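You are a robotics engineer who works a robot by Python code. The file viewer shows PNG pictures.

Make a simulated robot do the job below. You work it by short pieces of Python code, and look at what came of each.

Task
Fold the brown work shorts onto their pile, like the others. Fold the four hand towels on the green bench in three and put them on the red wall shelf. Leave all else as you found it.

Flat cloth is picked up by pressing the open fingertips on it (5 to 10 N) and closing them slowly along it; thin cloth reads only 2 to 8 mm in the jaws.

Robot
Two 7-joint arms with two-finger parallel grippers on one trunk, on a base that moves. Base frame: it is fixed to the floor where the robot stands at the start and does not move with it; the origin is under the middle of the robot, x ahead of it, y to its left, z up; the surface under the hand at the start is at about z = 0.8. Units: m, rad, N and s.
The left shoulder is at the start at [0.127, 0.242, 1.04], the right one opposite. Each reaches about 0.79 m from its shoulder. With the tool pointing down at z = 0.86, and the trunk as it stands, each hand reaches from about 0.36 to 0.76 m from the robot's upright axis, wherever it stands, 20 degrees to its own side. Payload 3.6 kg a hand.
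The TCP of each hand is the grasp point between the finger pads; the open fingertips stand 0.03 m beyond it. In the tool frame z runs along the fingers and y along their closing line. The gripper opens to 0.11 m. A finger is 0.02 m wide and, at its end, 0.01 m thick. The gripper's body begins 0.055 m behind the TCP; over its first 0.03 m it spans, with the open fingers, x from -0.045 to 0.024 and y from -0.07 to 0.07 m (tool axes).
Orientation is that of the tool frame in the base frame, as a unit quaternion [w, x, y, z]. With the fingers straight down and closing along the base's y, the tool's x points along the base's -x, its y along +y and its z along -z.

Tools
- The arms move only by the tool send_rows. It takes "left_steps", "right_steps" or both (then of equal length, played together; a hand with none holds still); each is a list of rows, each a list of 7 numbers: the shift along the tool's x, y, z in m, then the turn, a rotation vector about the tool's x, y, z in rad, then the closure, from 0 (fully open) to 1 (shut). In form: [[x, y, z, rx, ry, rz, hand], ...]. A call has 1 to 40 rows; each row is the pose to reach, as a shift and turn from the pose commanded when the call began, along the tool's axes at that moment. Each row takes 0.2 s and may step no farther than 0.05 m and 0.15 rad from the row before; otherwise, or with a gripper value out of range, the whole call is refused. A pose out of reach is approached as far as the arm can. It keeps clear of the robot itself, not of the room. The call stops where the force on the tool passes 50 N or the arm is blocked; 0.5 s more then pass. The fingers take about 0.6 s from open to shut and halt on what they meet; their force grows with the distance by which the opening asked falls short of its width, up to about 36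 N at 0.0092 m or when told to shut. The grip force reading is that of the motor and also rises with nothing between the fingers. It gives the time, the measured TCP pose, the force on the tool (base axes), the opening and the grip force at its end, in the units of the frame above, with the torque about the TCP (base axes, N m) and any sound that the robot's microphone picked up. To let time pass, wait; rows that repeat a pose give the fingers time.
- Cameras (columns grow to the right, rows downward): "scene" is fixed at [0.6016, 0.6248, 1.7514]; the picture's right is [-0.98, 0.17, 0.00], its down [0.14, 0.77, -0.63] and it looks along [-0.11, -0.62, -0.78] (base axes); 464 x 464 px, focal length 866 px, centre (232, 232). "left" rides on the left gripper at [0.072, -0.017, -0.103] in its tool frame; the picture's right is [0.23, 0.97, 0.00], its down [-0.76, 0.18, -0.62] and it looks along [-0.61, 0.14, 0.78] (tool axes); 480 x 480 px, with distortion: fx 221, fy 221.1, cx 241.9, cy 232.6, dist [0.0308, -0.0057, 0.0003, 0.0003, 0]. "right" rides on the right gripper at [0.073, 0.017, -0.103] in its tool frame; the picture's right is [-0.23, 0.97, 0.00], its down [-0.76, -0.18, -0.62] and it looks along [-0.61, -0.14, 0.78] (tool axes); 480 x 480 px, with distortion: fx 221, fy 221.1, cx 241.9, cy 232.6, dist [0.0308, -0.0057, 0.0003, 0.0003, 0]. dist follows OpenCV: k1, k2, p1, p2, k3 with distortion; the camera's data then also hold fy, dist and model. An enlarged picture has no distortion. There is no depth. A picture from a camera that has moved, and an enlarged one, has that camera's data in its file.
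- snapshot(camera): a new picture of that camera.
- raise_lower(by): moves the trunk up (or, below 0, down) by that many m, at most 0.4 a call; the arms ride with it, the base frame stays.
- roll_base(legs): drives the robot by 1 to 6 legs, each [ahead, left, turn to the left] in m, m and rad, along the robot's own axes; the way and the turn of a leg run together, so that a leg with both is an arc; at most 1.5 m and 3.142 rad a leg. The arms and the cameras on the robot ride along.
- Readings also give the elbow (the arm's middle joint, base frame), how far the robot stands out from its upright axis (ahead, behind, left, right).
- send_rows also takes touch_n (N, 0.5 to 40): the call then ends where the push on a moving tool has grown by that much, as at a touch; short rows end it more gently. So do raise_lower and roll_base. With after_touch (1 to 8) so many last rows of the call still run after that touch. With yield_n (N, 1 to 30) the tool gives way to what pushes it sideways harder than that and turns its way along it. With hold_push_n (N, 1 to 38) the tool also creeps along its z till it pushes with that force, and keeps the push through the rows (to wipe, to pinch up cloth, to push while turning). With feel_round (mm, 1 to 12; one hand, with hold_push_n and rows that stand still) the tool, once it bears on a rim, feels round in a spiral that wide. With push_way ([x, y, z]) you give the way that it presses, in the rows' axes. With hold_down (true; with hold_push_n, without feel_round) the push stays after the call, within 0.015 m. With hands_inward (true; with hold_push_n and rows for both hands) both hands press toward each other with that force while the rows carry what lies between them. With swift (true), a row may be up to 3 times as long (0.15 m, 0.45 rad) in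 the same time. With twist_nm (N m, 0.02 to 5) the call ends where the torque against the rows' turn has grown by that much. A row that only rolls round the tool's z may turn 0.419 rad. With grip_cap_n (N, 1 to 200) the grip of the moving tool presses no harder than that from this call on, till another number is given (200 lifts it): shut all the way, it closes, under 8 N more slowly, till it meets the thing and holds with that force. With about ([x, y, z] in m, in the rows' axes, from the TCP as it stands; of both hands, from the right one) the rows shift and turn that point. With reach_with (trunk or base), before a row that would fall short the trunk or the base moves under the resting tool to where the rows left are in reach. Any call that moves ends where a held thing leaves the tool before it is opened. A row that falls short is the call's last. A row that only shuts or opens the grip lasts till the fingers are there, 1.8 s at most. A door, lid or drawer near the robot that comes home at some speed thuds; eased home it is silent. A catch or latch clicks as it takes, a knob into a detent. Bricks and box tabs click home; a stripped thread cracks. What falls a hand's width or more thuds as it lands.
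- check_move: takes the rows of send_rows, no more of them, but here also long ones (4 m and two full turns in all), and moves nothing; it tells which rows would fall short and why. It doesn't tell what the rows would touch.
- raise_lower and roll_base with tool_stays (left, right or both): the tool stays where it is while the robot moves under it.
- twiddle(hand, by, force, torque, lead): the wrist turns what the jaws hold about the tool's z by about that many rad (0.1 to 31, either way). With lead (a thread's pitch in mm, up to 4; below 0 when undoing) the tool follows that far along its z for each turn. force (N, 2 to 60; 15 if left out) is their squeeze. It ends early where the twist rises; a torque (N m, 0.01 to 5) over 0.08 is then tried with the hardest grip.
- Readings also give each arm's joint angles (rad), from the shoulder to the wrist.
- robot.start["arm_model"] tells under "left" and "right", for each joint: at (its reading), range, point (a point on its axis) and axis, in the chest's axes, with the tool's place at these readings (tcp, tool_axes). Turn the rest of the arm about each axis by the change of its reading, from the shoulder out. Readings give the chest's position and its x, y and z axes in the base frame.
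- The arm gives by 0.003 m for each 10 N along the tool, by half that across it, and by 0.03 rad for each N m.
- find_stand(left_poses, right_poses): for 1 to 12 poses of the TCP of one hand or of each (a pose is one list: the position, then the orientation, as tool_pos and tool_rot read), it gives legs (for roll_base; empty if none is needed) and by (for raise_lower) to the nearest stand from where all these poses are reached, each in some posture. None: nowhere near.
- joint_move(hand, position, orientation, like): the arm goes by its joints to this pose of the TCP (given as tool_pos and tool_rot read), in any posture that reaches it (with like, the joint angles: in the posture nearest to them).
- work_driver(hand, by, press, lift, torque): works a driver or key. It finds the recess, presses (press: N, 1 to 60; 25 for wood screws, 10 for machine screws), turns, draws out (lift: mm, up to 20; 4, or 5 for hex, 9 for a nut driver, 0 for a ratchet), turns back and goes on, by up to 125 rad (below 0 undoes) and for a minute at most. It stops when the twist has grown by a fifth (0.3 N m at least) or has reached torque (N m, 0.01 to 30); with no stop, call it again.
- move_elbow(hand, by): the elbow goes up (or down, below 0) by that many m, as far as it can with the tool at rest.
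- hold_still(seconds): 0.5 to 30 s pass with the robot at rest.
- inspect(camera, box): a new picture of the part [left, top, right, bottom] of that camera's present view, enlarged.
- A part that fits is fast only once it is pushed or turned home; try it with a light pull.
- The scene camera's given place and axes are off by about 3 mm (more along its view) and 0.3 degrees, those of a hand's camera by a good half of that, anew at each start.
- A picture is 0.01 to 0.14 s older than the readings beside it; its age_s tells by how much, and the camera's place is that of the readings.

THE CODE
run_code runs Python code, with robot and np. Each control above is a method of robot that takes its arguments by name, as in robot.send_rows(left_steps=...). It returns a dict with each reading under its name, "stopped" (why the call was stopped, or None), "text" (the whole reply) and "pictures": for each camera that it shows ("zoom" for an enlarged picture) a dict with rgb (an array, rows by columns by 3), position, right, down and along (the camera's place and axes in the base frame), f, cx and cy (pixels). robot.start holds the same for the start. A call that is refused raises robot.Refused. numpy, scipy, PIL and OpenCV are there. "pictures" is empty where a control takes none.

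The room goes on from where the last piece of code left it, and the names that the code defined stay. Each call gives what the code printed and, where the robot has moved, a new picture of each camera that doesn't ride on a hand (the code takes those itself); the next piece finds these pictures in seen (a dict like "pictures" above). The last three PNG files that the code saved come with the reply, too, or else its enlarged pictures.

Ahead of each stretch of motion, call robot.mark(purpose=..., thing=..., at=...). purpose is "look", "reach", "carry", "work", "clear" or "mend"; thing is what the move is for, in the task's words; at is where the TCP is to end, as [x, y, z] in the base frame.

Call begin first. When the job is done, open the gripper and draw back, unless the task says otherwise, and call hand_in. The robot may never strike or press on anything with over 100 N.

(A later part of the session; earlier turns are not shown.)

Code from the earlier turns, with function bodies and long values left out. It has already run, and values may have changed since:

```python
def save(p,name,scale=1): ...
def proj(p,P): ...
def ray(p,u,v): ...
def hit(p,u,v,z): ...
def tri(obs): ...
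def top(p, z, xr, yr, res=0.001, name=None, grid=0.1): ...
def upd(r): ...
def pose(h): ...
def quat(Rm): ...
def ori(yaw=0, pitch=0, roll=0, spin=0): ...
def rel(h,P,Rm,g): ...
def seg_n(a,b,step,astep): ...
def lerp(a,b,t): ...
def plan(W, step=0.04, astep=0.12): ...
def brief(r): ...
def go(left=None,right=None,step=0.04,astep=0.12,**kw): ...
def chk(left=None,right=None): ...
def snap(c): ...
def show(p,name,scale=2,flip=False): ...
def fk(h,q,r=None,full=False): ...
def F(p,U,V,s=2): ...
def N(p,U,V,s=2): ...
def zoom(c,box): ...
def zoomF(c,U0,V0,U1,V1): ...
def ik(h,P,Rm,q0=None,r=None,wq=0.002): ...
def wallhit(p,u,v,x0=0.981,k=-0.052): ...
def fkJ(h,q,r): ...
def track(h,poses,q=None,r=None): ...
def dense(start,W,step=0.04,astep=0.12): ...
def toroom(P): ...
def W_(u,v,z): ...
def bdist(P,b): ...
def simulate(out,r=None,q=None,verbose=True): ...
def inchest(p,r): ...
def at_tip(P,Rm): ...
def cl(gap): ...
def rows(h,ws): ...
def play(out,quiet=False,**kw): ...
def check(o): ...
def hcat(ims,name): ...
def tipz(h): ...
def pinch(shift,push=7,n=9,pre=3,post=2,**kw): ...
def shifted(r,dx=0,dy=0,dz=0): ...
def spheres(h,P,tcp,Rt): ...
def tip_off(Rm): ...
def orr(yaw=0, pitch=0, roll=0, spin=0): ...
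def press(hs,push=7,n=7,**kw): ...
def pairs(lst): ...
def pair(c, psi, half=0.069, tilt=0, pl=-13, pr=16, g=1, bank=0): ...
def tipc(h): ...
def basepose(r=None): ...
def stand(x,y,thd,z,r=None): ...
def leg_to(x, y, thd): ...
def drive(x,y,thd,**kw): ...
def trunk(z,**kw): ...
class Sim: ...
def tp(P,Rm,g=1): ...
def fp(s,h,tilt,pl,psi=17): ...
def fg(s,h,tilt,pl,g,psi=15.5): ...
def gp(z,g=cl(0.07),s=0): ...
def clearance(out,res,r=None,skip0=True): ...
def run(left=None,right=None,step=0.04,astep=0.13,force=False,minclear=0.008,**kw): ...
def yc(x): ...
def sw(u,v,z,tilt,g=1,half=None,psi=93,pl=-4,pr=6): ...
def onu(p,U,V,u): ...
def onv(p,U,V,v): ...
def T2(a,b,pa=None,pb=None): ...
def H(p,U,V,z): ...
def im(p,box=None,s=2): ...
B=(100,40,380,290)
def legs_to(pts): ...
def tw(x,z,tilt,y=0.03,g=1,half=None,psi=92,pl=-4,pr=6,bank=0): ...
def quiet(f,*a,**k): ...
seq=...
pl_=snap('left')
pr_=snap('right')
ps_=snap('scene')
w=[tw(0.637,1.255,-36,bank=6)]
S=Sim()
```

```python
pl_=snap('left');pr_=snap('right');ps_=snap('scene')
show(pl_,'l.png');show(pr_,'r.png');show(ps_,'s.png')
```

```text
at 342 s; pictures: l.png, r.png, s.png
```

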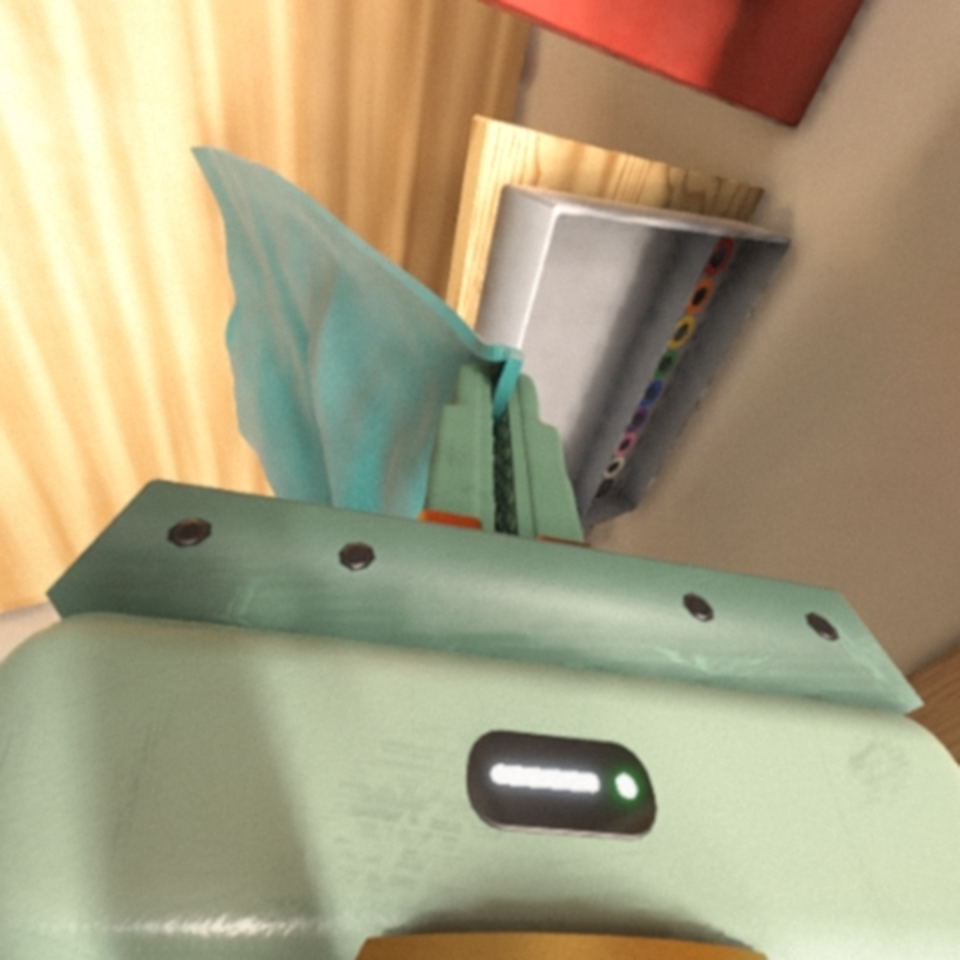

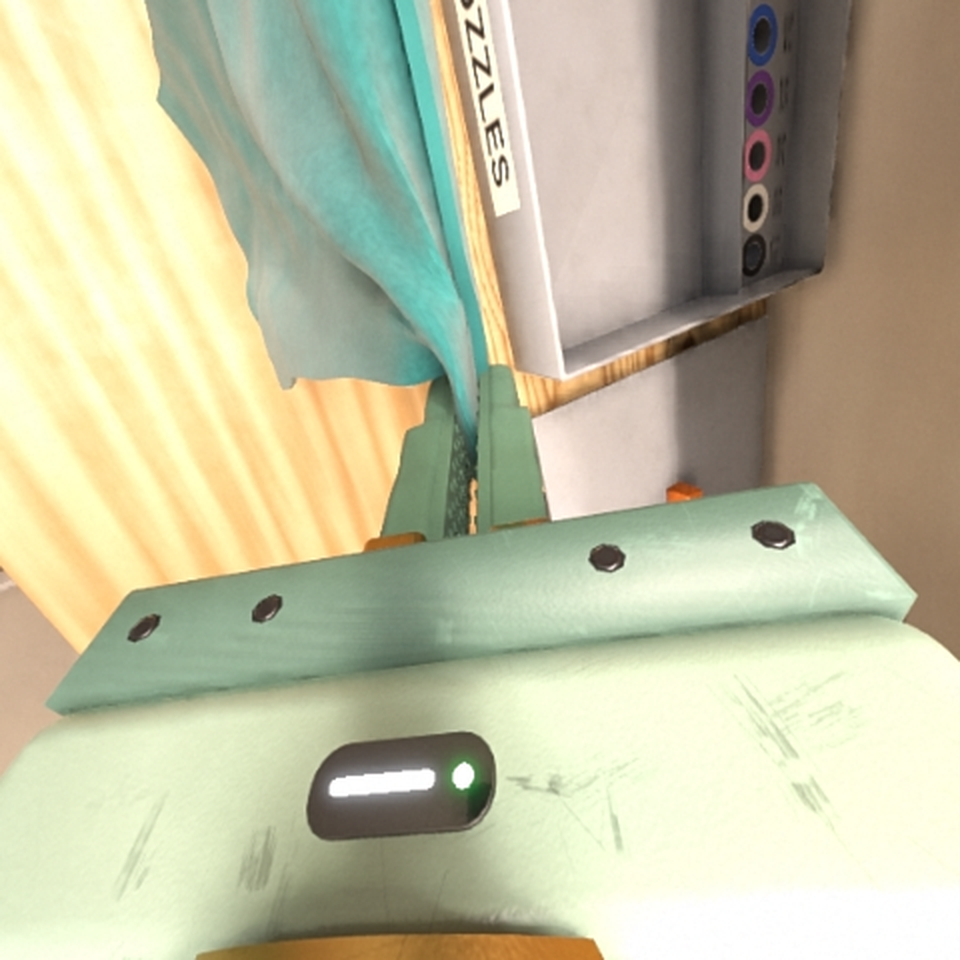

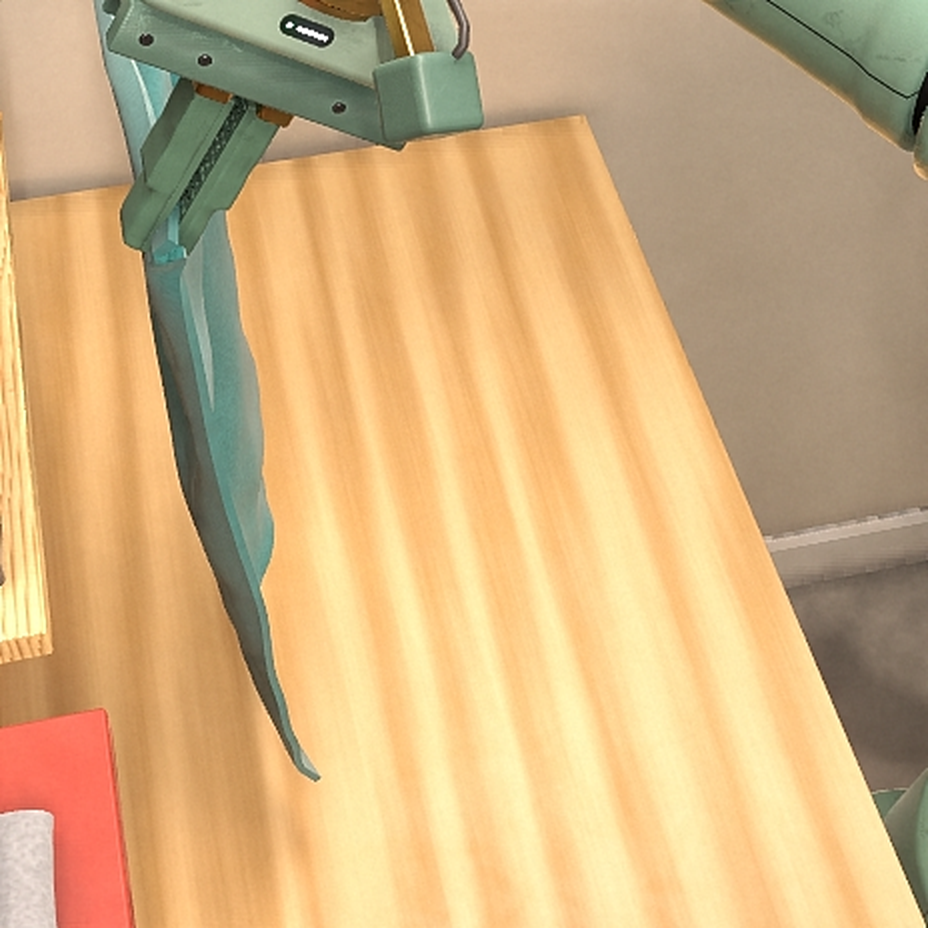

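```python
HALF=0.106
w=[tw(0.662,1.268,-42,bank=6)]
lay=[tw(0.615,1.238,-38,bank=6),tw(0.555,1.175,-27,bank=6),tw(0.42,1.035,-8,bank=6),tw(0.345,0.955,6,bank=6)]
for cz in (1.13,1.16):
    S=Sim(); S.go(**pairs(w)); S.stand(z=cz,stay=True); S.go(**pairs(lay))
```

```text
left n 2 maxerr 0.000@1 aerr 0.00@1 q [ 1.82 -0.04 -1.74  0.99  1.59 -1.44 -0.01] elbow [0.33 0.34 1.44] {'cab': (0.049, 'body', 0)}
right n 2 maxerr 0.000@1 aerr 0.00@1 q [ 1.76  0.78 -1.7   1.48 -2.08  1.03 -1.1 ] elbow [ 0.29 -0.3   1.41] {}
stand [-0.    0.13  2.71  1.13] err 0.000 {'left': [0.64, 0.13, 1.3], 'right': [0.65, -0.08, 1.28]}
left n 1 maxerr 0.000@0 aerr 0.00@0 q [ 2.4  -0.19 -1.47  0.62  2.   -1.91 -0.16] elbow [0.33 0.3  1.3 ] {}
right n 1 maxerr 0.000@0 aerr 0.00@0 q [ 2.41  0.71 -1.6   1.33 -1.93  1.6  -1.44] elbow [ 0.32 -0.28  1.28] {}
left n 13 maxerr 0.000@0 aerr 0.00@0 q [ 2.08  0.18 -1.65  1.98  2.48 -1.74  0.71] elbow [0.38 0.42 1.22] {}
right n 13 maxerr 0.000@12 aerr 0.00@12 q [ 2.09  1.21 -1.78  2.42 -1.77  1.66 -0.88] elbow [ 0.25 -0.38  1.16] {}
left n 2 maxerr 0.000@1 aerr 0.00@1 q [ 1.82 -0.04 -1.74  0.99  1.59 -1.44 -0.01] elbow [0.33 0.34 1.44] {'cab': (0.049, 'body', 0)}
right n 2 maxerr 0.000@1 aerr 0.00@1 q [ 1.76  0.78 -1.7   1.48 -2.08  1.03 -1.1 ] elbow [ 0.29 -0.3   1.41] {}
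stand [-0.    0.13  2.71  1.16] err 0.000 {'left': [0.64, 0.13, 1.3], 'right': [0.65, -0.08, 1.28]}
left n 1 maxerr 0.000@0 aerr 0.00@0 q [ 2.31 -0.14 -1.5   0.73  1.96 -1.85 -0.12] elbow [0.33 0.32 1.32] {}
right n 1 maxerr 0.000@0 aerr 0.00@0 q [ 2.32  0.73 -1.61  1.37 -1.94  1.52 -1.39] elbow [ 0.32 -0.28  1.29] {}
left n 13 maxerr 0.000@0 aerr 0.00@0 q [ 1.99  0.17 -1.7   1.96  2.39 -1.7   0.67] elbow [0.37 0.41 1.23] {}
right n 13 maxerr 0.000@12 aerr 0.00@12 q [ 1.98  1.19 -1.82  2.38 -1.83  1.59 -0.87] elbow [ 0.25 -0.38  1.18] {}
at 342 s; pictures: none, as the robot has not moved
```

```python
robot.mark(purpose='work',thing='teal hand towel: spread it on the table',at=[0.345,0.03,0.985])
r=run(**pairs(w),step=0.02); trunk(1.13,tool_stays='both')
r=run(**pairs(lay),step=0.022)
pl_=snap('left');pr_=snap('right');ps_=snap('scene')
show(pl_,'l.png');show(ps_,'s.png'); top(ps_,0.805,(0.25,0.75),(-0.22,0.25),0.0006,'m.png',0.05); print(tipc('left'),tipc('right'))
```

```text
left n 2 maxerr 0.000@1 aerr 0.00@1 q [ 1.82 -0.04 -1.74  0.99  1.59 -1.44 -0.01] elbow [0.33 0.34 1.44] {'cab': (0.049, 'body', 0)}
right n 2 maxerr 0.000@1 aerr 0.00@1 q [ 1.76  0.78 -1.7   1.48 -2.08  1.03 -1.1 ] elbow [ 0.29 -0.3   1.41] {}
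t=343.3 stopped=None
 left pos [0.638, 0.1362, 1.3021] F [0.2, -7.5, -0.5] gap 0.0034 gf 30.7
 right pos [0.6451, -0.0834, 1.2795] F [-0.2, 6.2, 0.7] gap 0.0054 gf 36.1
 left joints allow a turn about the tool's z of: [2.967, -2.967] | right joints allow a turn about the tool's z of: [4.538, -1.92] | stops so far: 3
chest [0.0717, 0.1344, 1.1321] stopped None []
left n 21 maxerr 0.000@0 aerr 0.00@0 q [ 2.1   0.17 -1.68  1.96  2.48 -1.71  0.67] elbow [0.37 0.41 1.23] {}
right n 21 maxerr 0.000@20 aerr 0.00@0 q [ 2.09  1.21 -1.8   2.4  -1.77  1.65 -0.89] elbow [ 0.25 -0.38  1.16] {}
t=352.8 stopped=None
 left pos [0.3454, 0.1351, 0.9957] F [-0.5, -1.1, 0.6] gap 0.0031 gf 30.3
 right pos [0.3517, -0.0817, 0.973] F [0.2, 0.7, 0.0] gap 0.0051 gf 36.0
 left joints allow a turn about the tool's z of: [4.538, -2.967] | right joints allow a turn about the tool's z of: [3.84, -2.094] | stops so far: 3
[0.34237041 0.13609495 0.96586995] [ 0.3487264  -0.07545448  0.94380837]
at 353 s; pictures: scene, l.png, s.png, m.png
```

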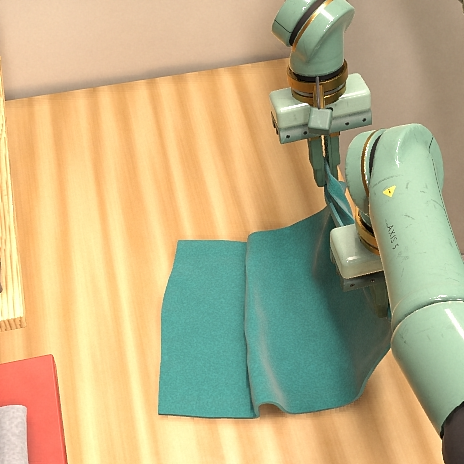

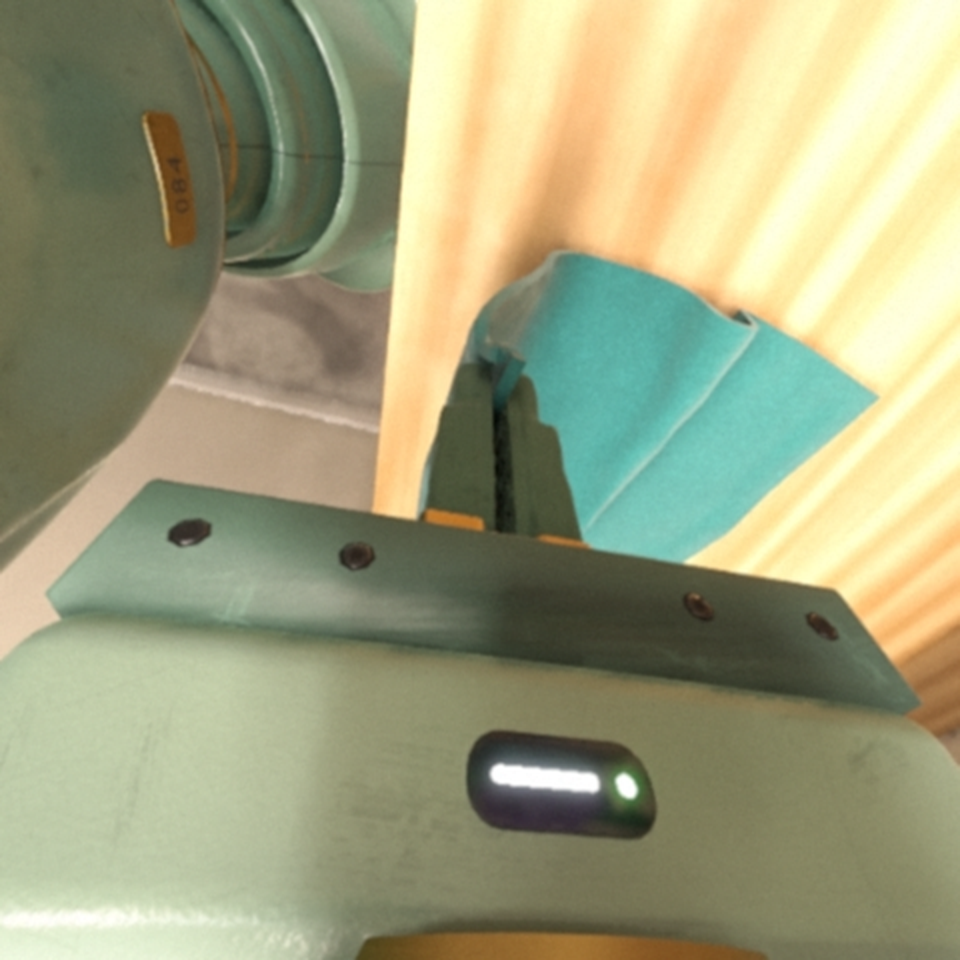

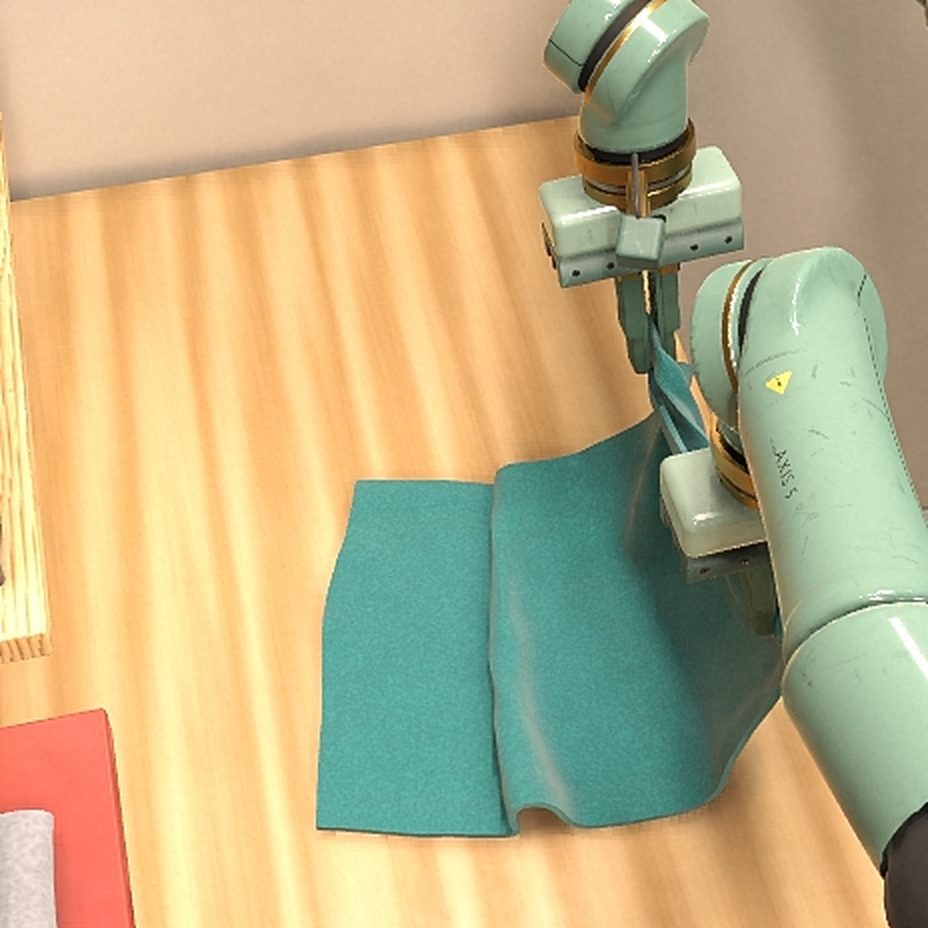

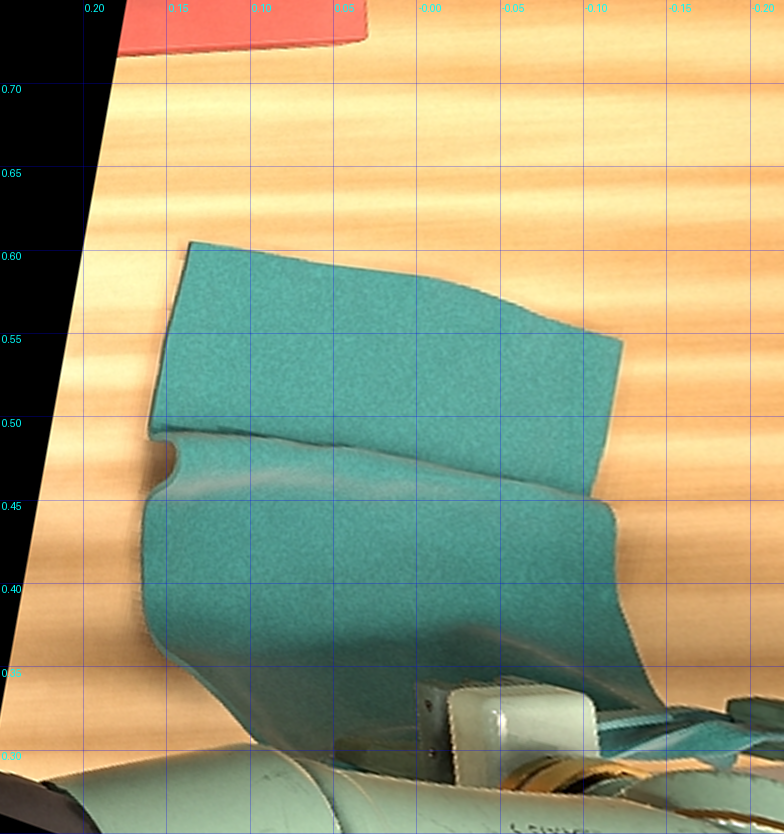

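```python
z1=zoom('scene',[225,140,375,290]); z2=zoom('scene',[230,300,400,440]); 
show(z1,'z1.png',2); show(z2,'z2.png',2); show(pr_,'r.png')
```

```text
at 353 s; pictures: z1.png, z2.png, r.png
```

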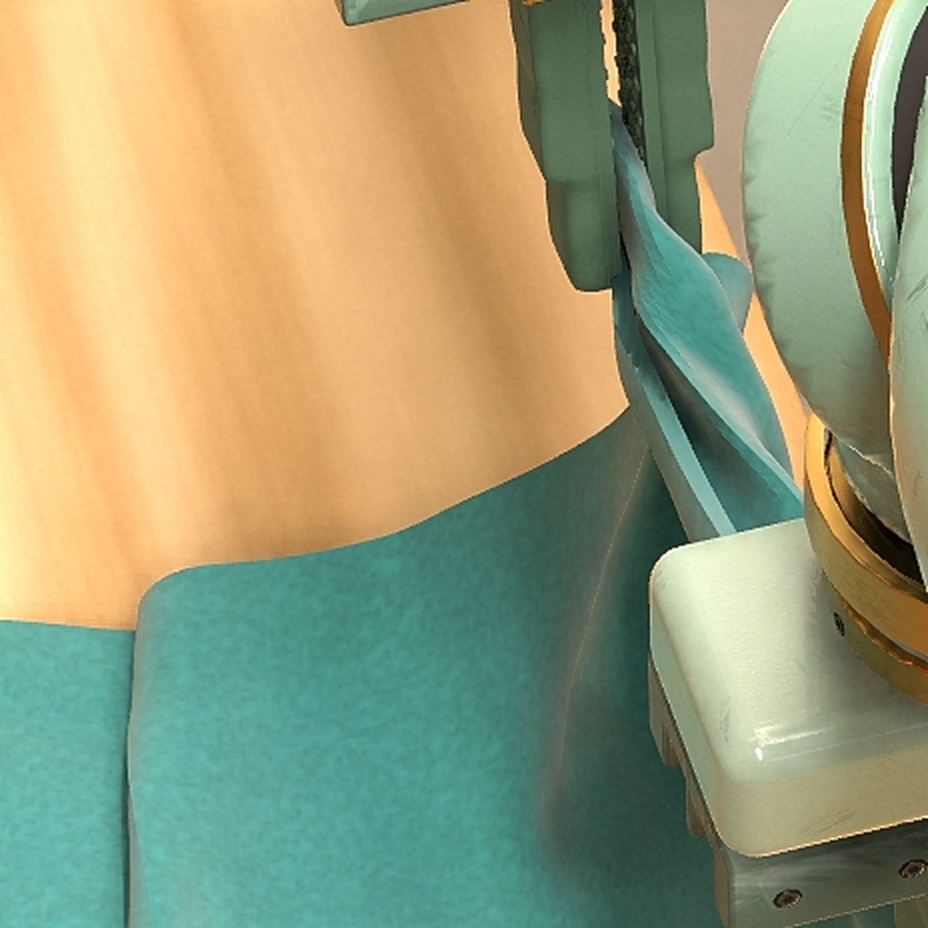

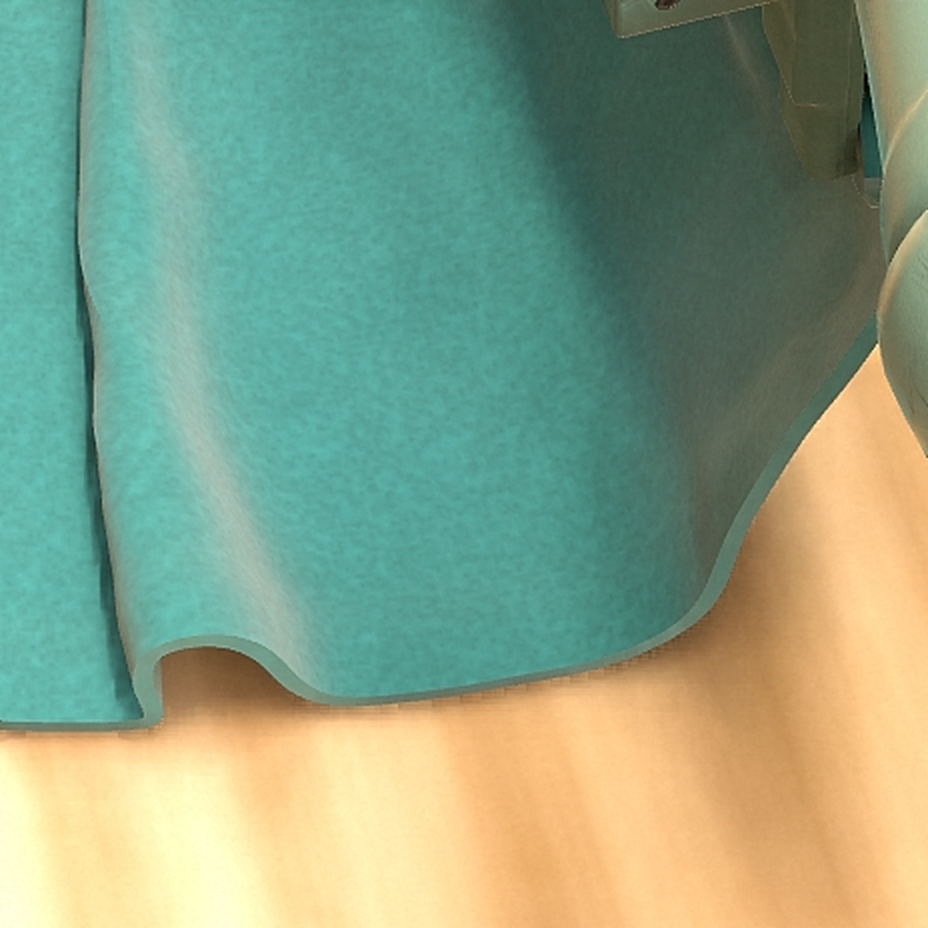

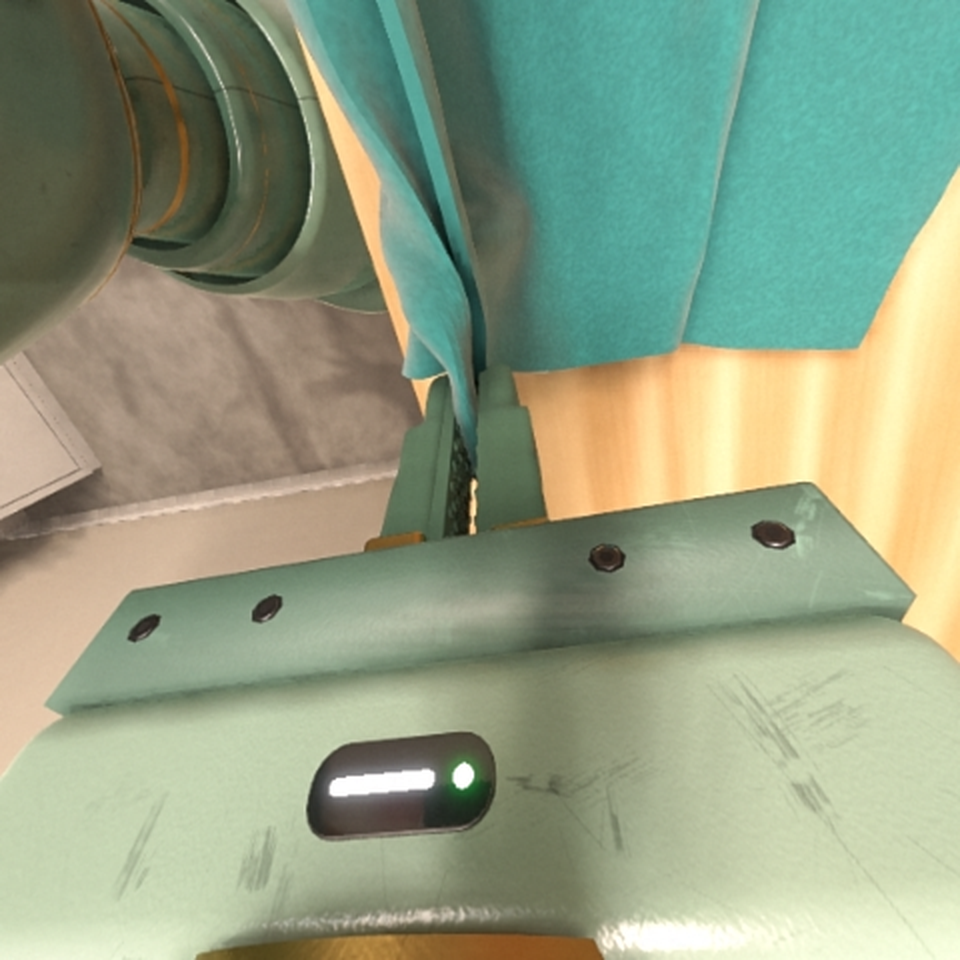

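```python
robot.mark(purpose='work',thing='teal hand towel: fold the first third over',at=[0.425,0.03,0.857])
f1=[tw(0.362,0.918,15,bank=5,psi=91),tw(0.395,0.868,27,bank=3,psi=88),tw(0.412,0.833,35,bank=0,psi=86)]
r=run(**pairs(f1),step=0.02)
pl_=snap('left');pr_=snap('right');ps_=snap('scene')
show(pl_,'l.png');show(pr_,'r.png'); show(ps_,'s.png'); print(tipc('left'),tipc('right'))
```

```text
left n 10 maxerr 0.000@9 aerr 0.00@9 q [ 1.64  0.05 -1.76  1.16  2.73 -1.98  0.07] elbow [0.39 0.38 1.08] {}
right n 10 maxerr 0.000@6 aerr 0.00@9 q [ 1.8   0.82 -1.98  1.7  -1.58  1.77 -1.23] elbow [ 0.35 -0.3   1.12] {}
t=355.7 stopped=None
 left pos [0.4369, 0.1366, 0.8571] F [-0.5, -0.8, 0.8] gap 0.0031 gf 30.3
 right pos [0.4206, -0.0795, 0.8561] F [0.0, 0.9, -0.1] gap 0.0051 gf 35.6
 left joints allow a turn about the tool's z of: [3.665, -2.967] | right joints allow a turn about the tool's z of: [4.189, -1.745] | stops so far: 3
[0.41957039 0.13562396 0.832631  ] [ 0.40373712 -0.07523477  0.83165718]
at 356 s; pictures: scene, l.png, r.png, s.png
```

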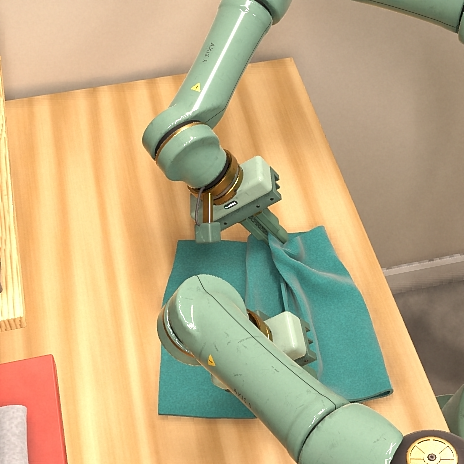

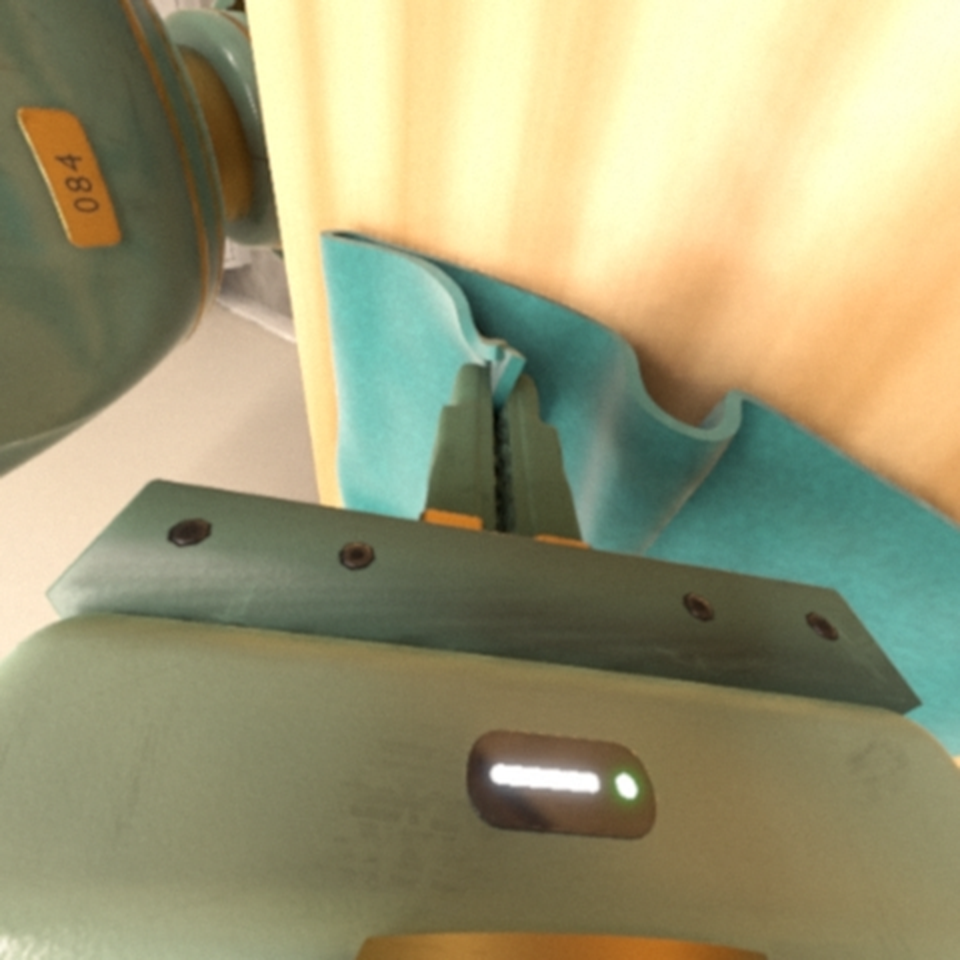

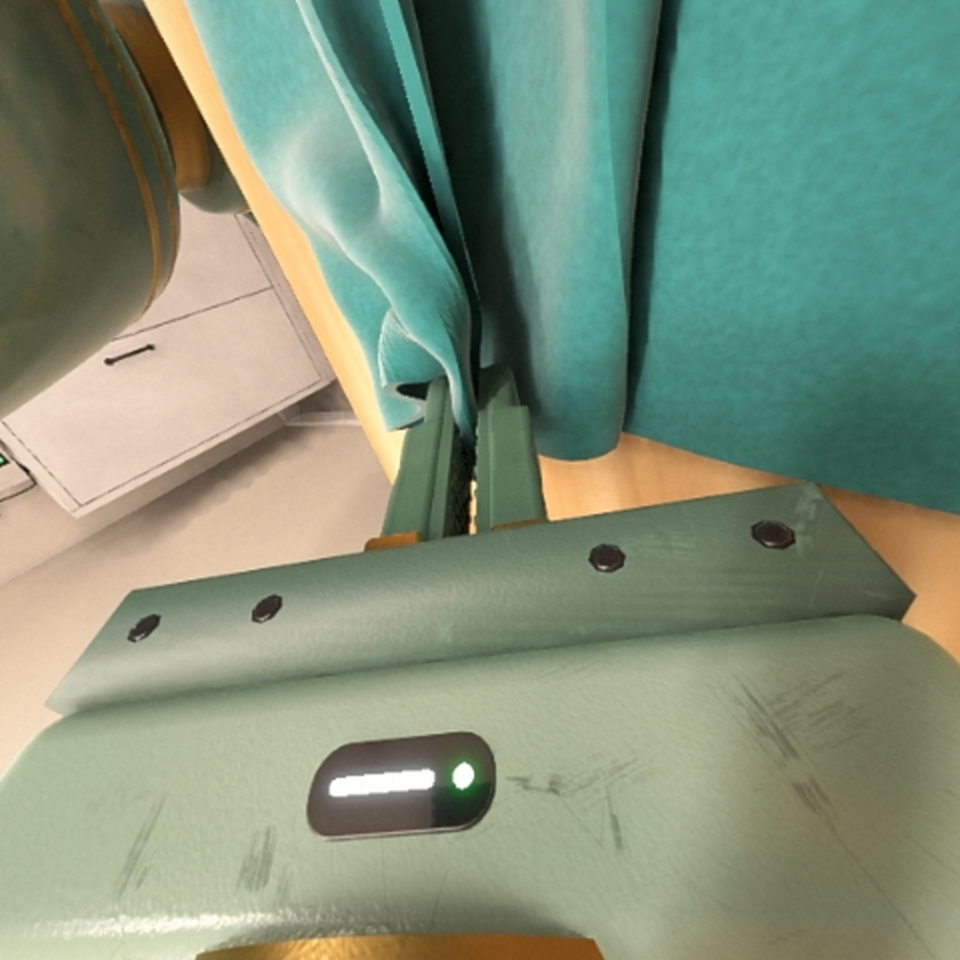

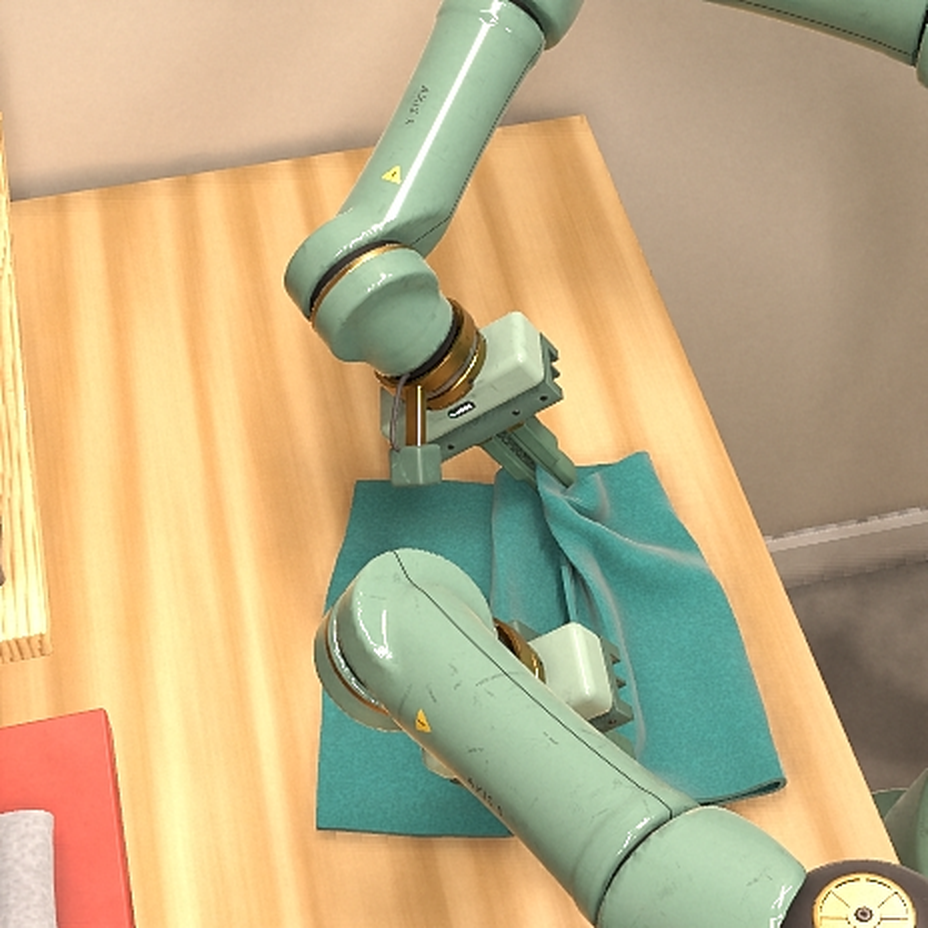

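```python
print('near fold',H(ps_,785,785,0.808),H(ps_,645,452,0.808),H(ps_,710,570,0.808))
HALF=0.105
rl=[tw(0.426,0.834,36,psi=89.5),tw(0.429,0.834,36,psi=89.5,g=0.82),tw(0.452,0.84,33,psi=89.5,g=0.68),tw(0.478,0.853,24,psi=89,g=0.6)]
r=run(**pairs(rl),step=0.012,quiet=True)
robot.mark(purpose='reach',thing='teal hand towel, its far edge',at=[0.56,0.0,0.9])
r=run(**pairs([tw(0.545,0.885,6,y=0.012,psi=80,half=0.108,g=cl(0.047))]),step=0.025)
pl_=snap('left');pr_=snap('right');ps_=snap('scene')
show(pl_,'l.png');show(pr_,'r.png'); top(ps_,0.805,(0.25,0.7),(-0.22,0.25),0.0006,'m.png',0.05); print(tipc('left'),tipc('right'))
```

```text
near fold [0.321, 0.158, 0.808] [0.343, -0.111, 0.808] [0.324, -0.005, 0.808]
left n 8 maxerr 0.000@4 aerr 0.00@6 q [ 1.71  0.03 -1.72  1.08  2.59 -1.93  0.03] elbow [0.39 0.37 1.1 ] {}
right n 8 maxerr 0.000@7 aerr 0.00@7 q [ 1.87  0.74 -1.94  1.56 -1.66  1.77 -1.32] elbow [ 0.36 -0.29  1.14] {}
left n 4 maxerr 0.000@3 aerr 0.00@0 q [ 1.74 -0.07 -1.6   0.9   2.29 -1.9  -0.21] elbow [0.39 0.34 1.11] {}
right n 4 maxerr 0.000@3 aerr 0.00@3 q [ 1.95  0.86 -1.88  1.69 -1.81  1.61 -1.05] elbow [ 0.34 -0.31  1.15] {}
t=360.1 stopped=None
 left pos [0.5669, 0.1196, 0.9151] F [-0.5, -0.1, 0.8] gap 0.0473 gf 0.1
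 right pos [0.5285, -0.0987, 0.9146] F [0.3, -0.5, 0.4] gap 0.0466 gf 0.0
 left joints allow a turn about the tool's z of: [2.967, -3.491] | right joints allow a turn about the tool's z of: [4.538, -1.92] | stops so far: 3
[0.56340664 0.11808549 0.8853426 ] [ 0.52607243 -0.09495923  0.88493329]
at 360 s; pictures: scene, l.png, r.png, m.png
```

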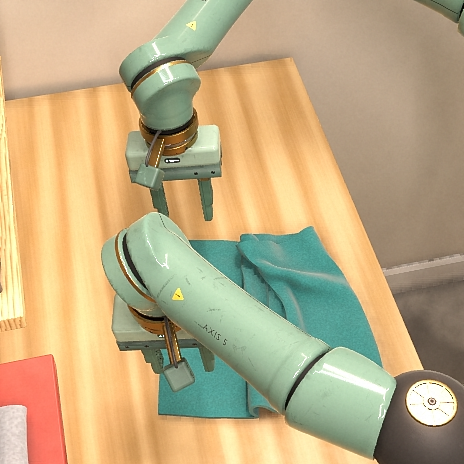

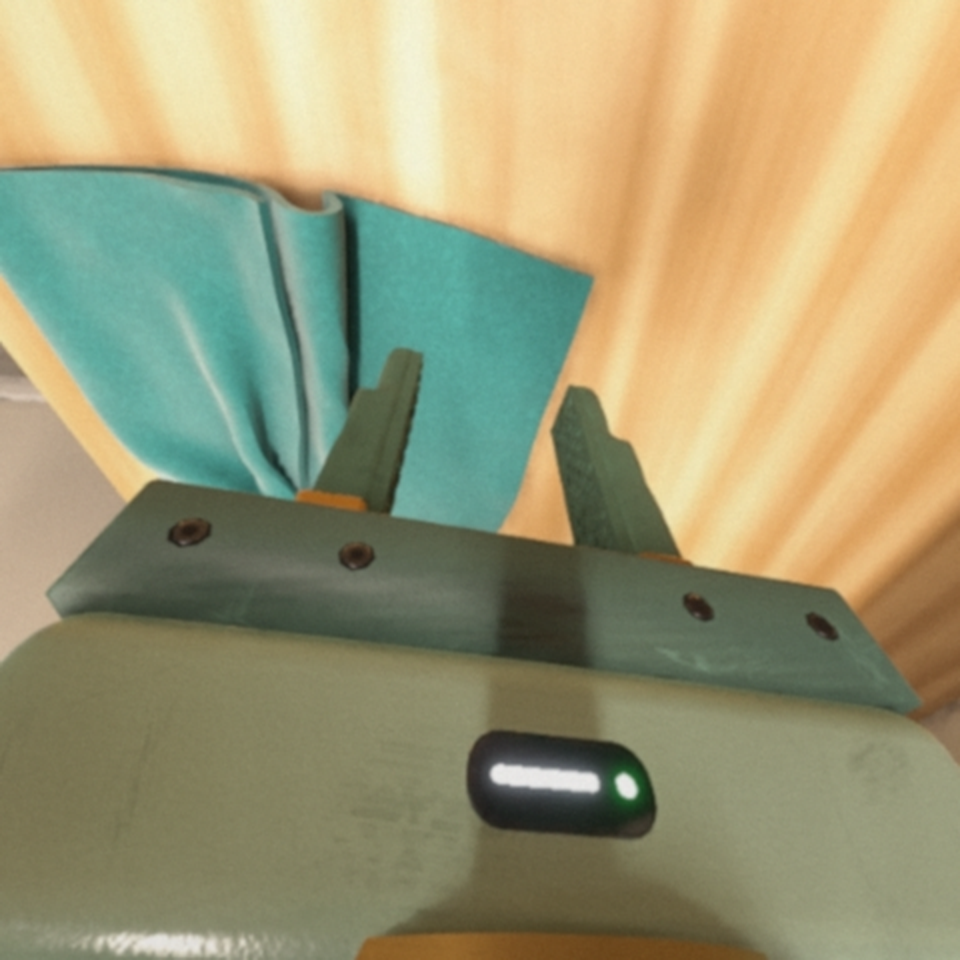

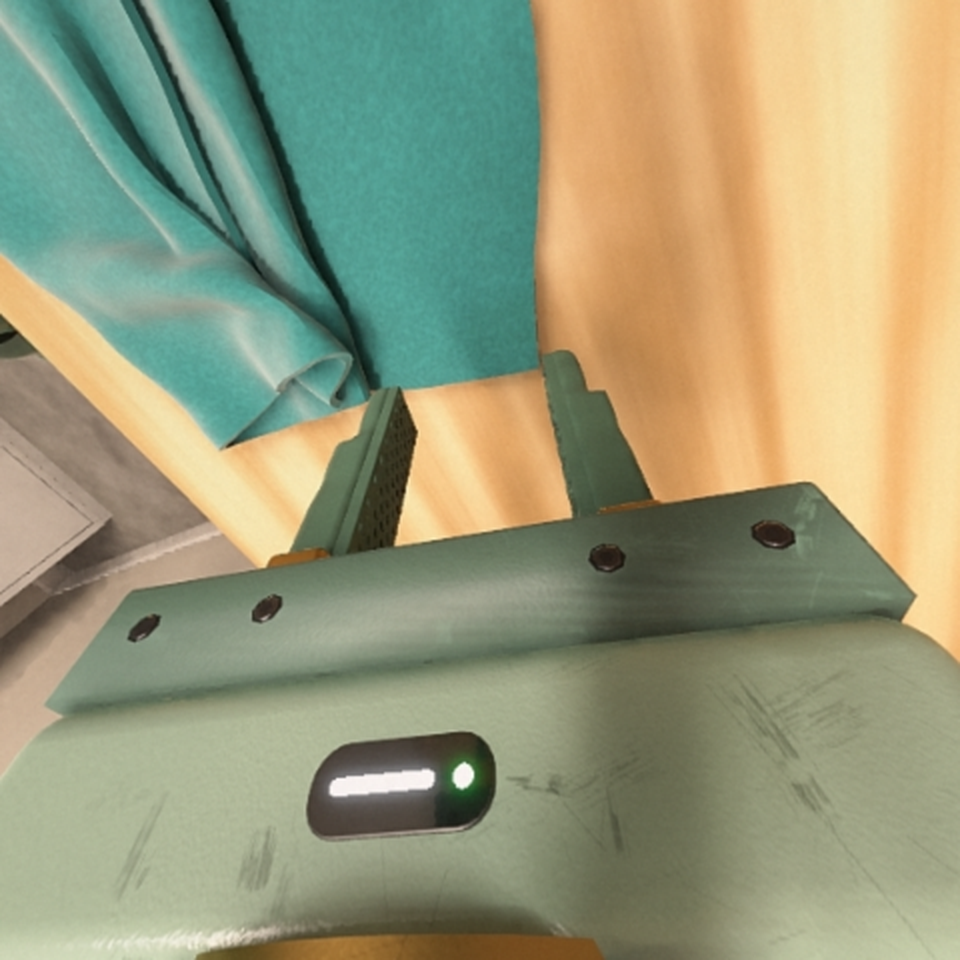

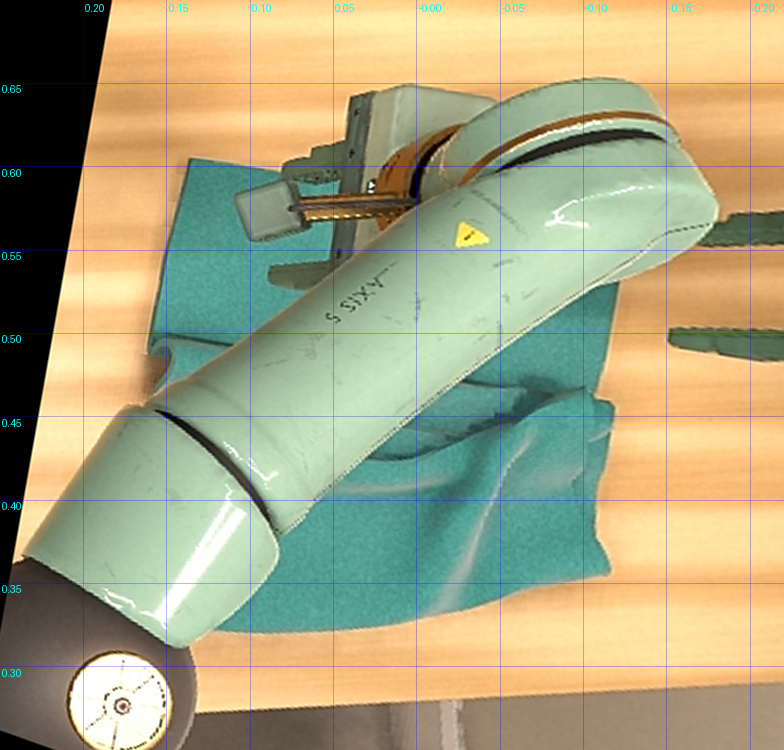

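```python
print('L',[H(pl_,*q,0.805) for q in((594,277),(580,320),(560,385),(520,490),(520,252))])
print('R',[H(pr_,*q,0.805) for q in((537,370),(535,320),(536,260),(541,150),(450,384))])
```

```text
L [[0.603, 0.134, 0.805], [0.601, 0.114, 0.805], [0.597, 0.078, 0.805], [0.584, -0.002, 0.805], [0.57, 0.141, 0.805]]
R [[0.533, -0.122, 0.805], [0.541, -0.098, 0.805], [0.55, -0.073, 0.805], [0.564, -0.037, 0.805], [0.487, -0.113, 0.805]]
at 360 s; pictures: none, as the robot has not moved
```

```python
robot.mark(purpose='mend',thing='teal hand towel: take it by the far edge to hang out the curled corner',at=[0.553,0.01,0.836])
RL=orr(84,-4,5,180); RR=orr(72,6,5,180); g=cl(0.047)
run(left=[tp([0.583,0.115,0.84],RL,g),tp([0.583,0.115,0.813],RL,g)],right=[tp([0.523,-0.096,0.84],RR,g),tp([0.523,-0.096,0.813],RR,g)],step=0.022,quiet=True)
r=press(['left','right'],7,5); print(tipc('left'),tipc('right'))
pE_l=snap('left');pE_r=snap('right')
r=pinch({'left':[-0.013,0.0014,0],'right':[-0.0124,0.004,0]},push=7,pre=1,n=8); print(tipc('left'),tipc('right'))
pl_=snap('left');pr_=snap('right')
hcat([im(pE_l,B,2.5),im(pE_r,B,2.5)],'a.png'); hcat([im(pl_,B,2.5),im(pr_,B,2.5)],'b.png')
```

```text
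left n 5 maxerr 0.000@4 aerr 0.00@4 q [ 1.61 -0.17 -1.61  0.66  2.13 -1.75 -0.35] elbow [0.38 0.31 1.07] {}
right n 5 maxerr 0.000@4 aerr 0.00@3 q [ 1.8   0.87 -1.91  1.7  -1.86  1.4  -0.82] elbow [ 0.34 -0.32  1.12] {}
t=363.2 stopped=None
 left pos [0.5849, 0.1169, 0.8357] F [-3.5, 1.7, 9.1] gap 0.0469 gf 0.0
 right pos [0.5237, -0.0986, 0.8374] F [1.1, -1.1, 5.6] gap 0.0466 gf 0.9
 left_mean force: [-1.02, 0.77, 3.45] | right_mean force: [0.45, -0.75, 3.33] | left joints allow a turn about the tool's z of: [2.618, -3.491] | right joints allow a turn about the tool's z of: [4.363, -2.094] | stops so far: 3
[0.58222663 0.11512269 0.80587226] [ 0.52239328 -0.09496292  0.80764997]
t=365.5 stopped=None
 left pos [0.5728, 0.1176, 0.8366] F [1.3, -0.6, 7.0] gap 0.0082 gf 11.0
 right pos [0.5121, -0.0943, 0.8366] F [2.2, -1.0, 6.2] gap 0.0085 gf 7.0
 left_mean force: [1.57, -0.51, 7.44] | right_mean force: [2.21, -1.14, 6.39] | left joints allow a turn about the tool's z of: [2.793, -3.491] | right joints allow a turn about the tool's z of: [3.84, -2.269] | stops so far: 3
[0.57004407 0.1159155  0.80677438] [ 0.51080907 -0.0905767   0.80685995]
at 366 s; pictures: scene, a.png, b.png
```

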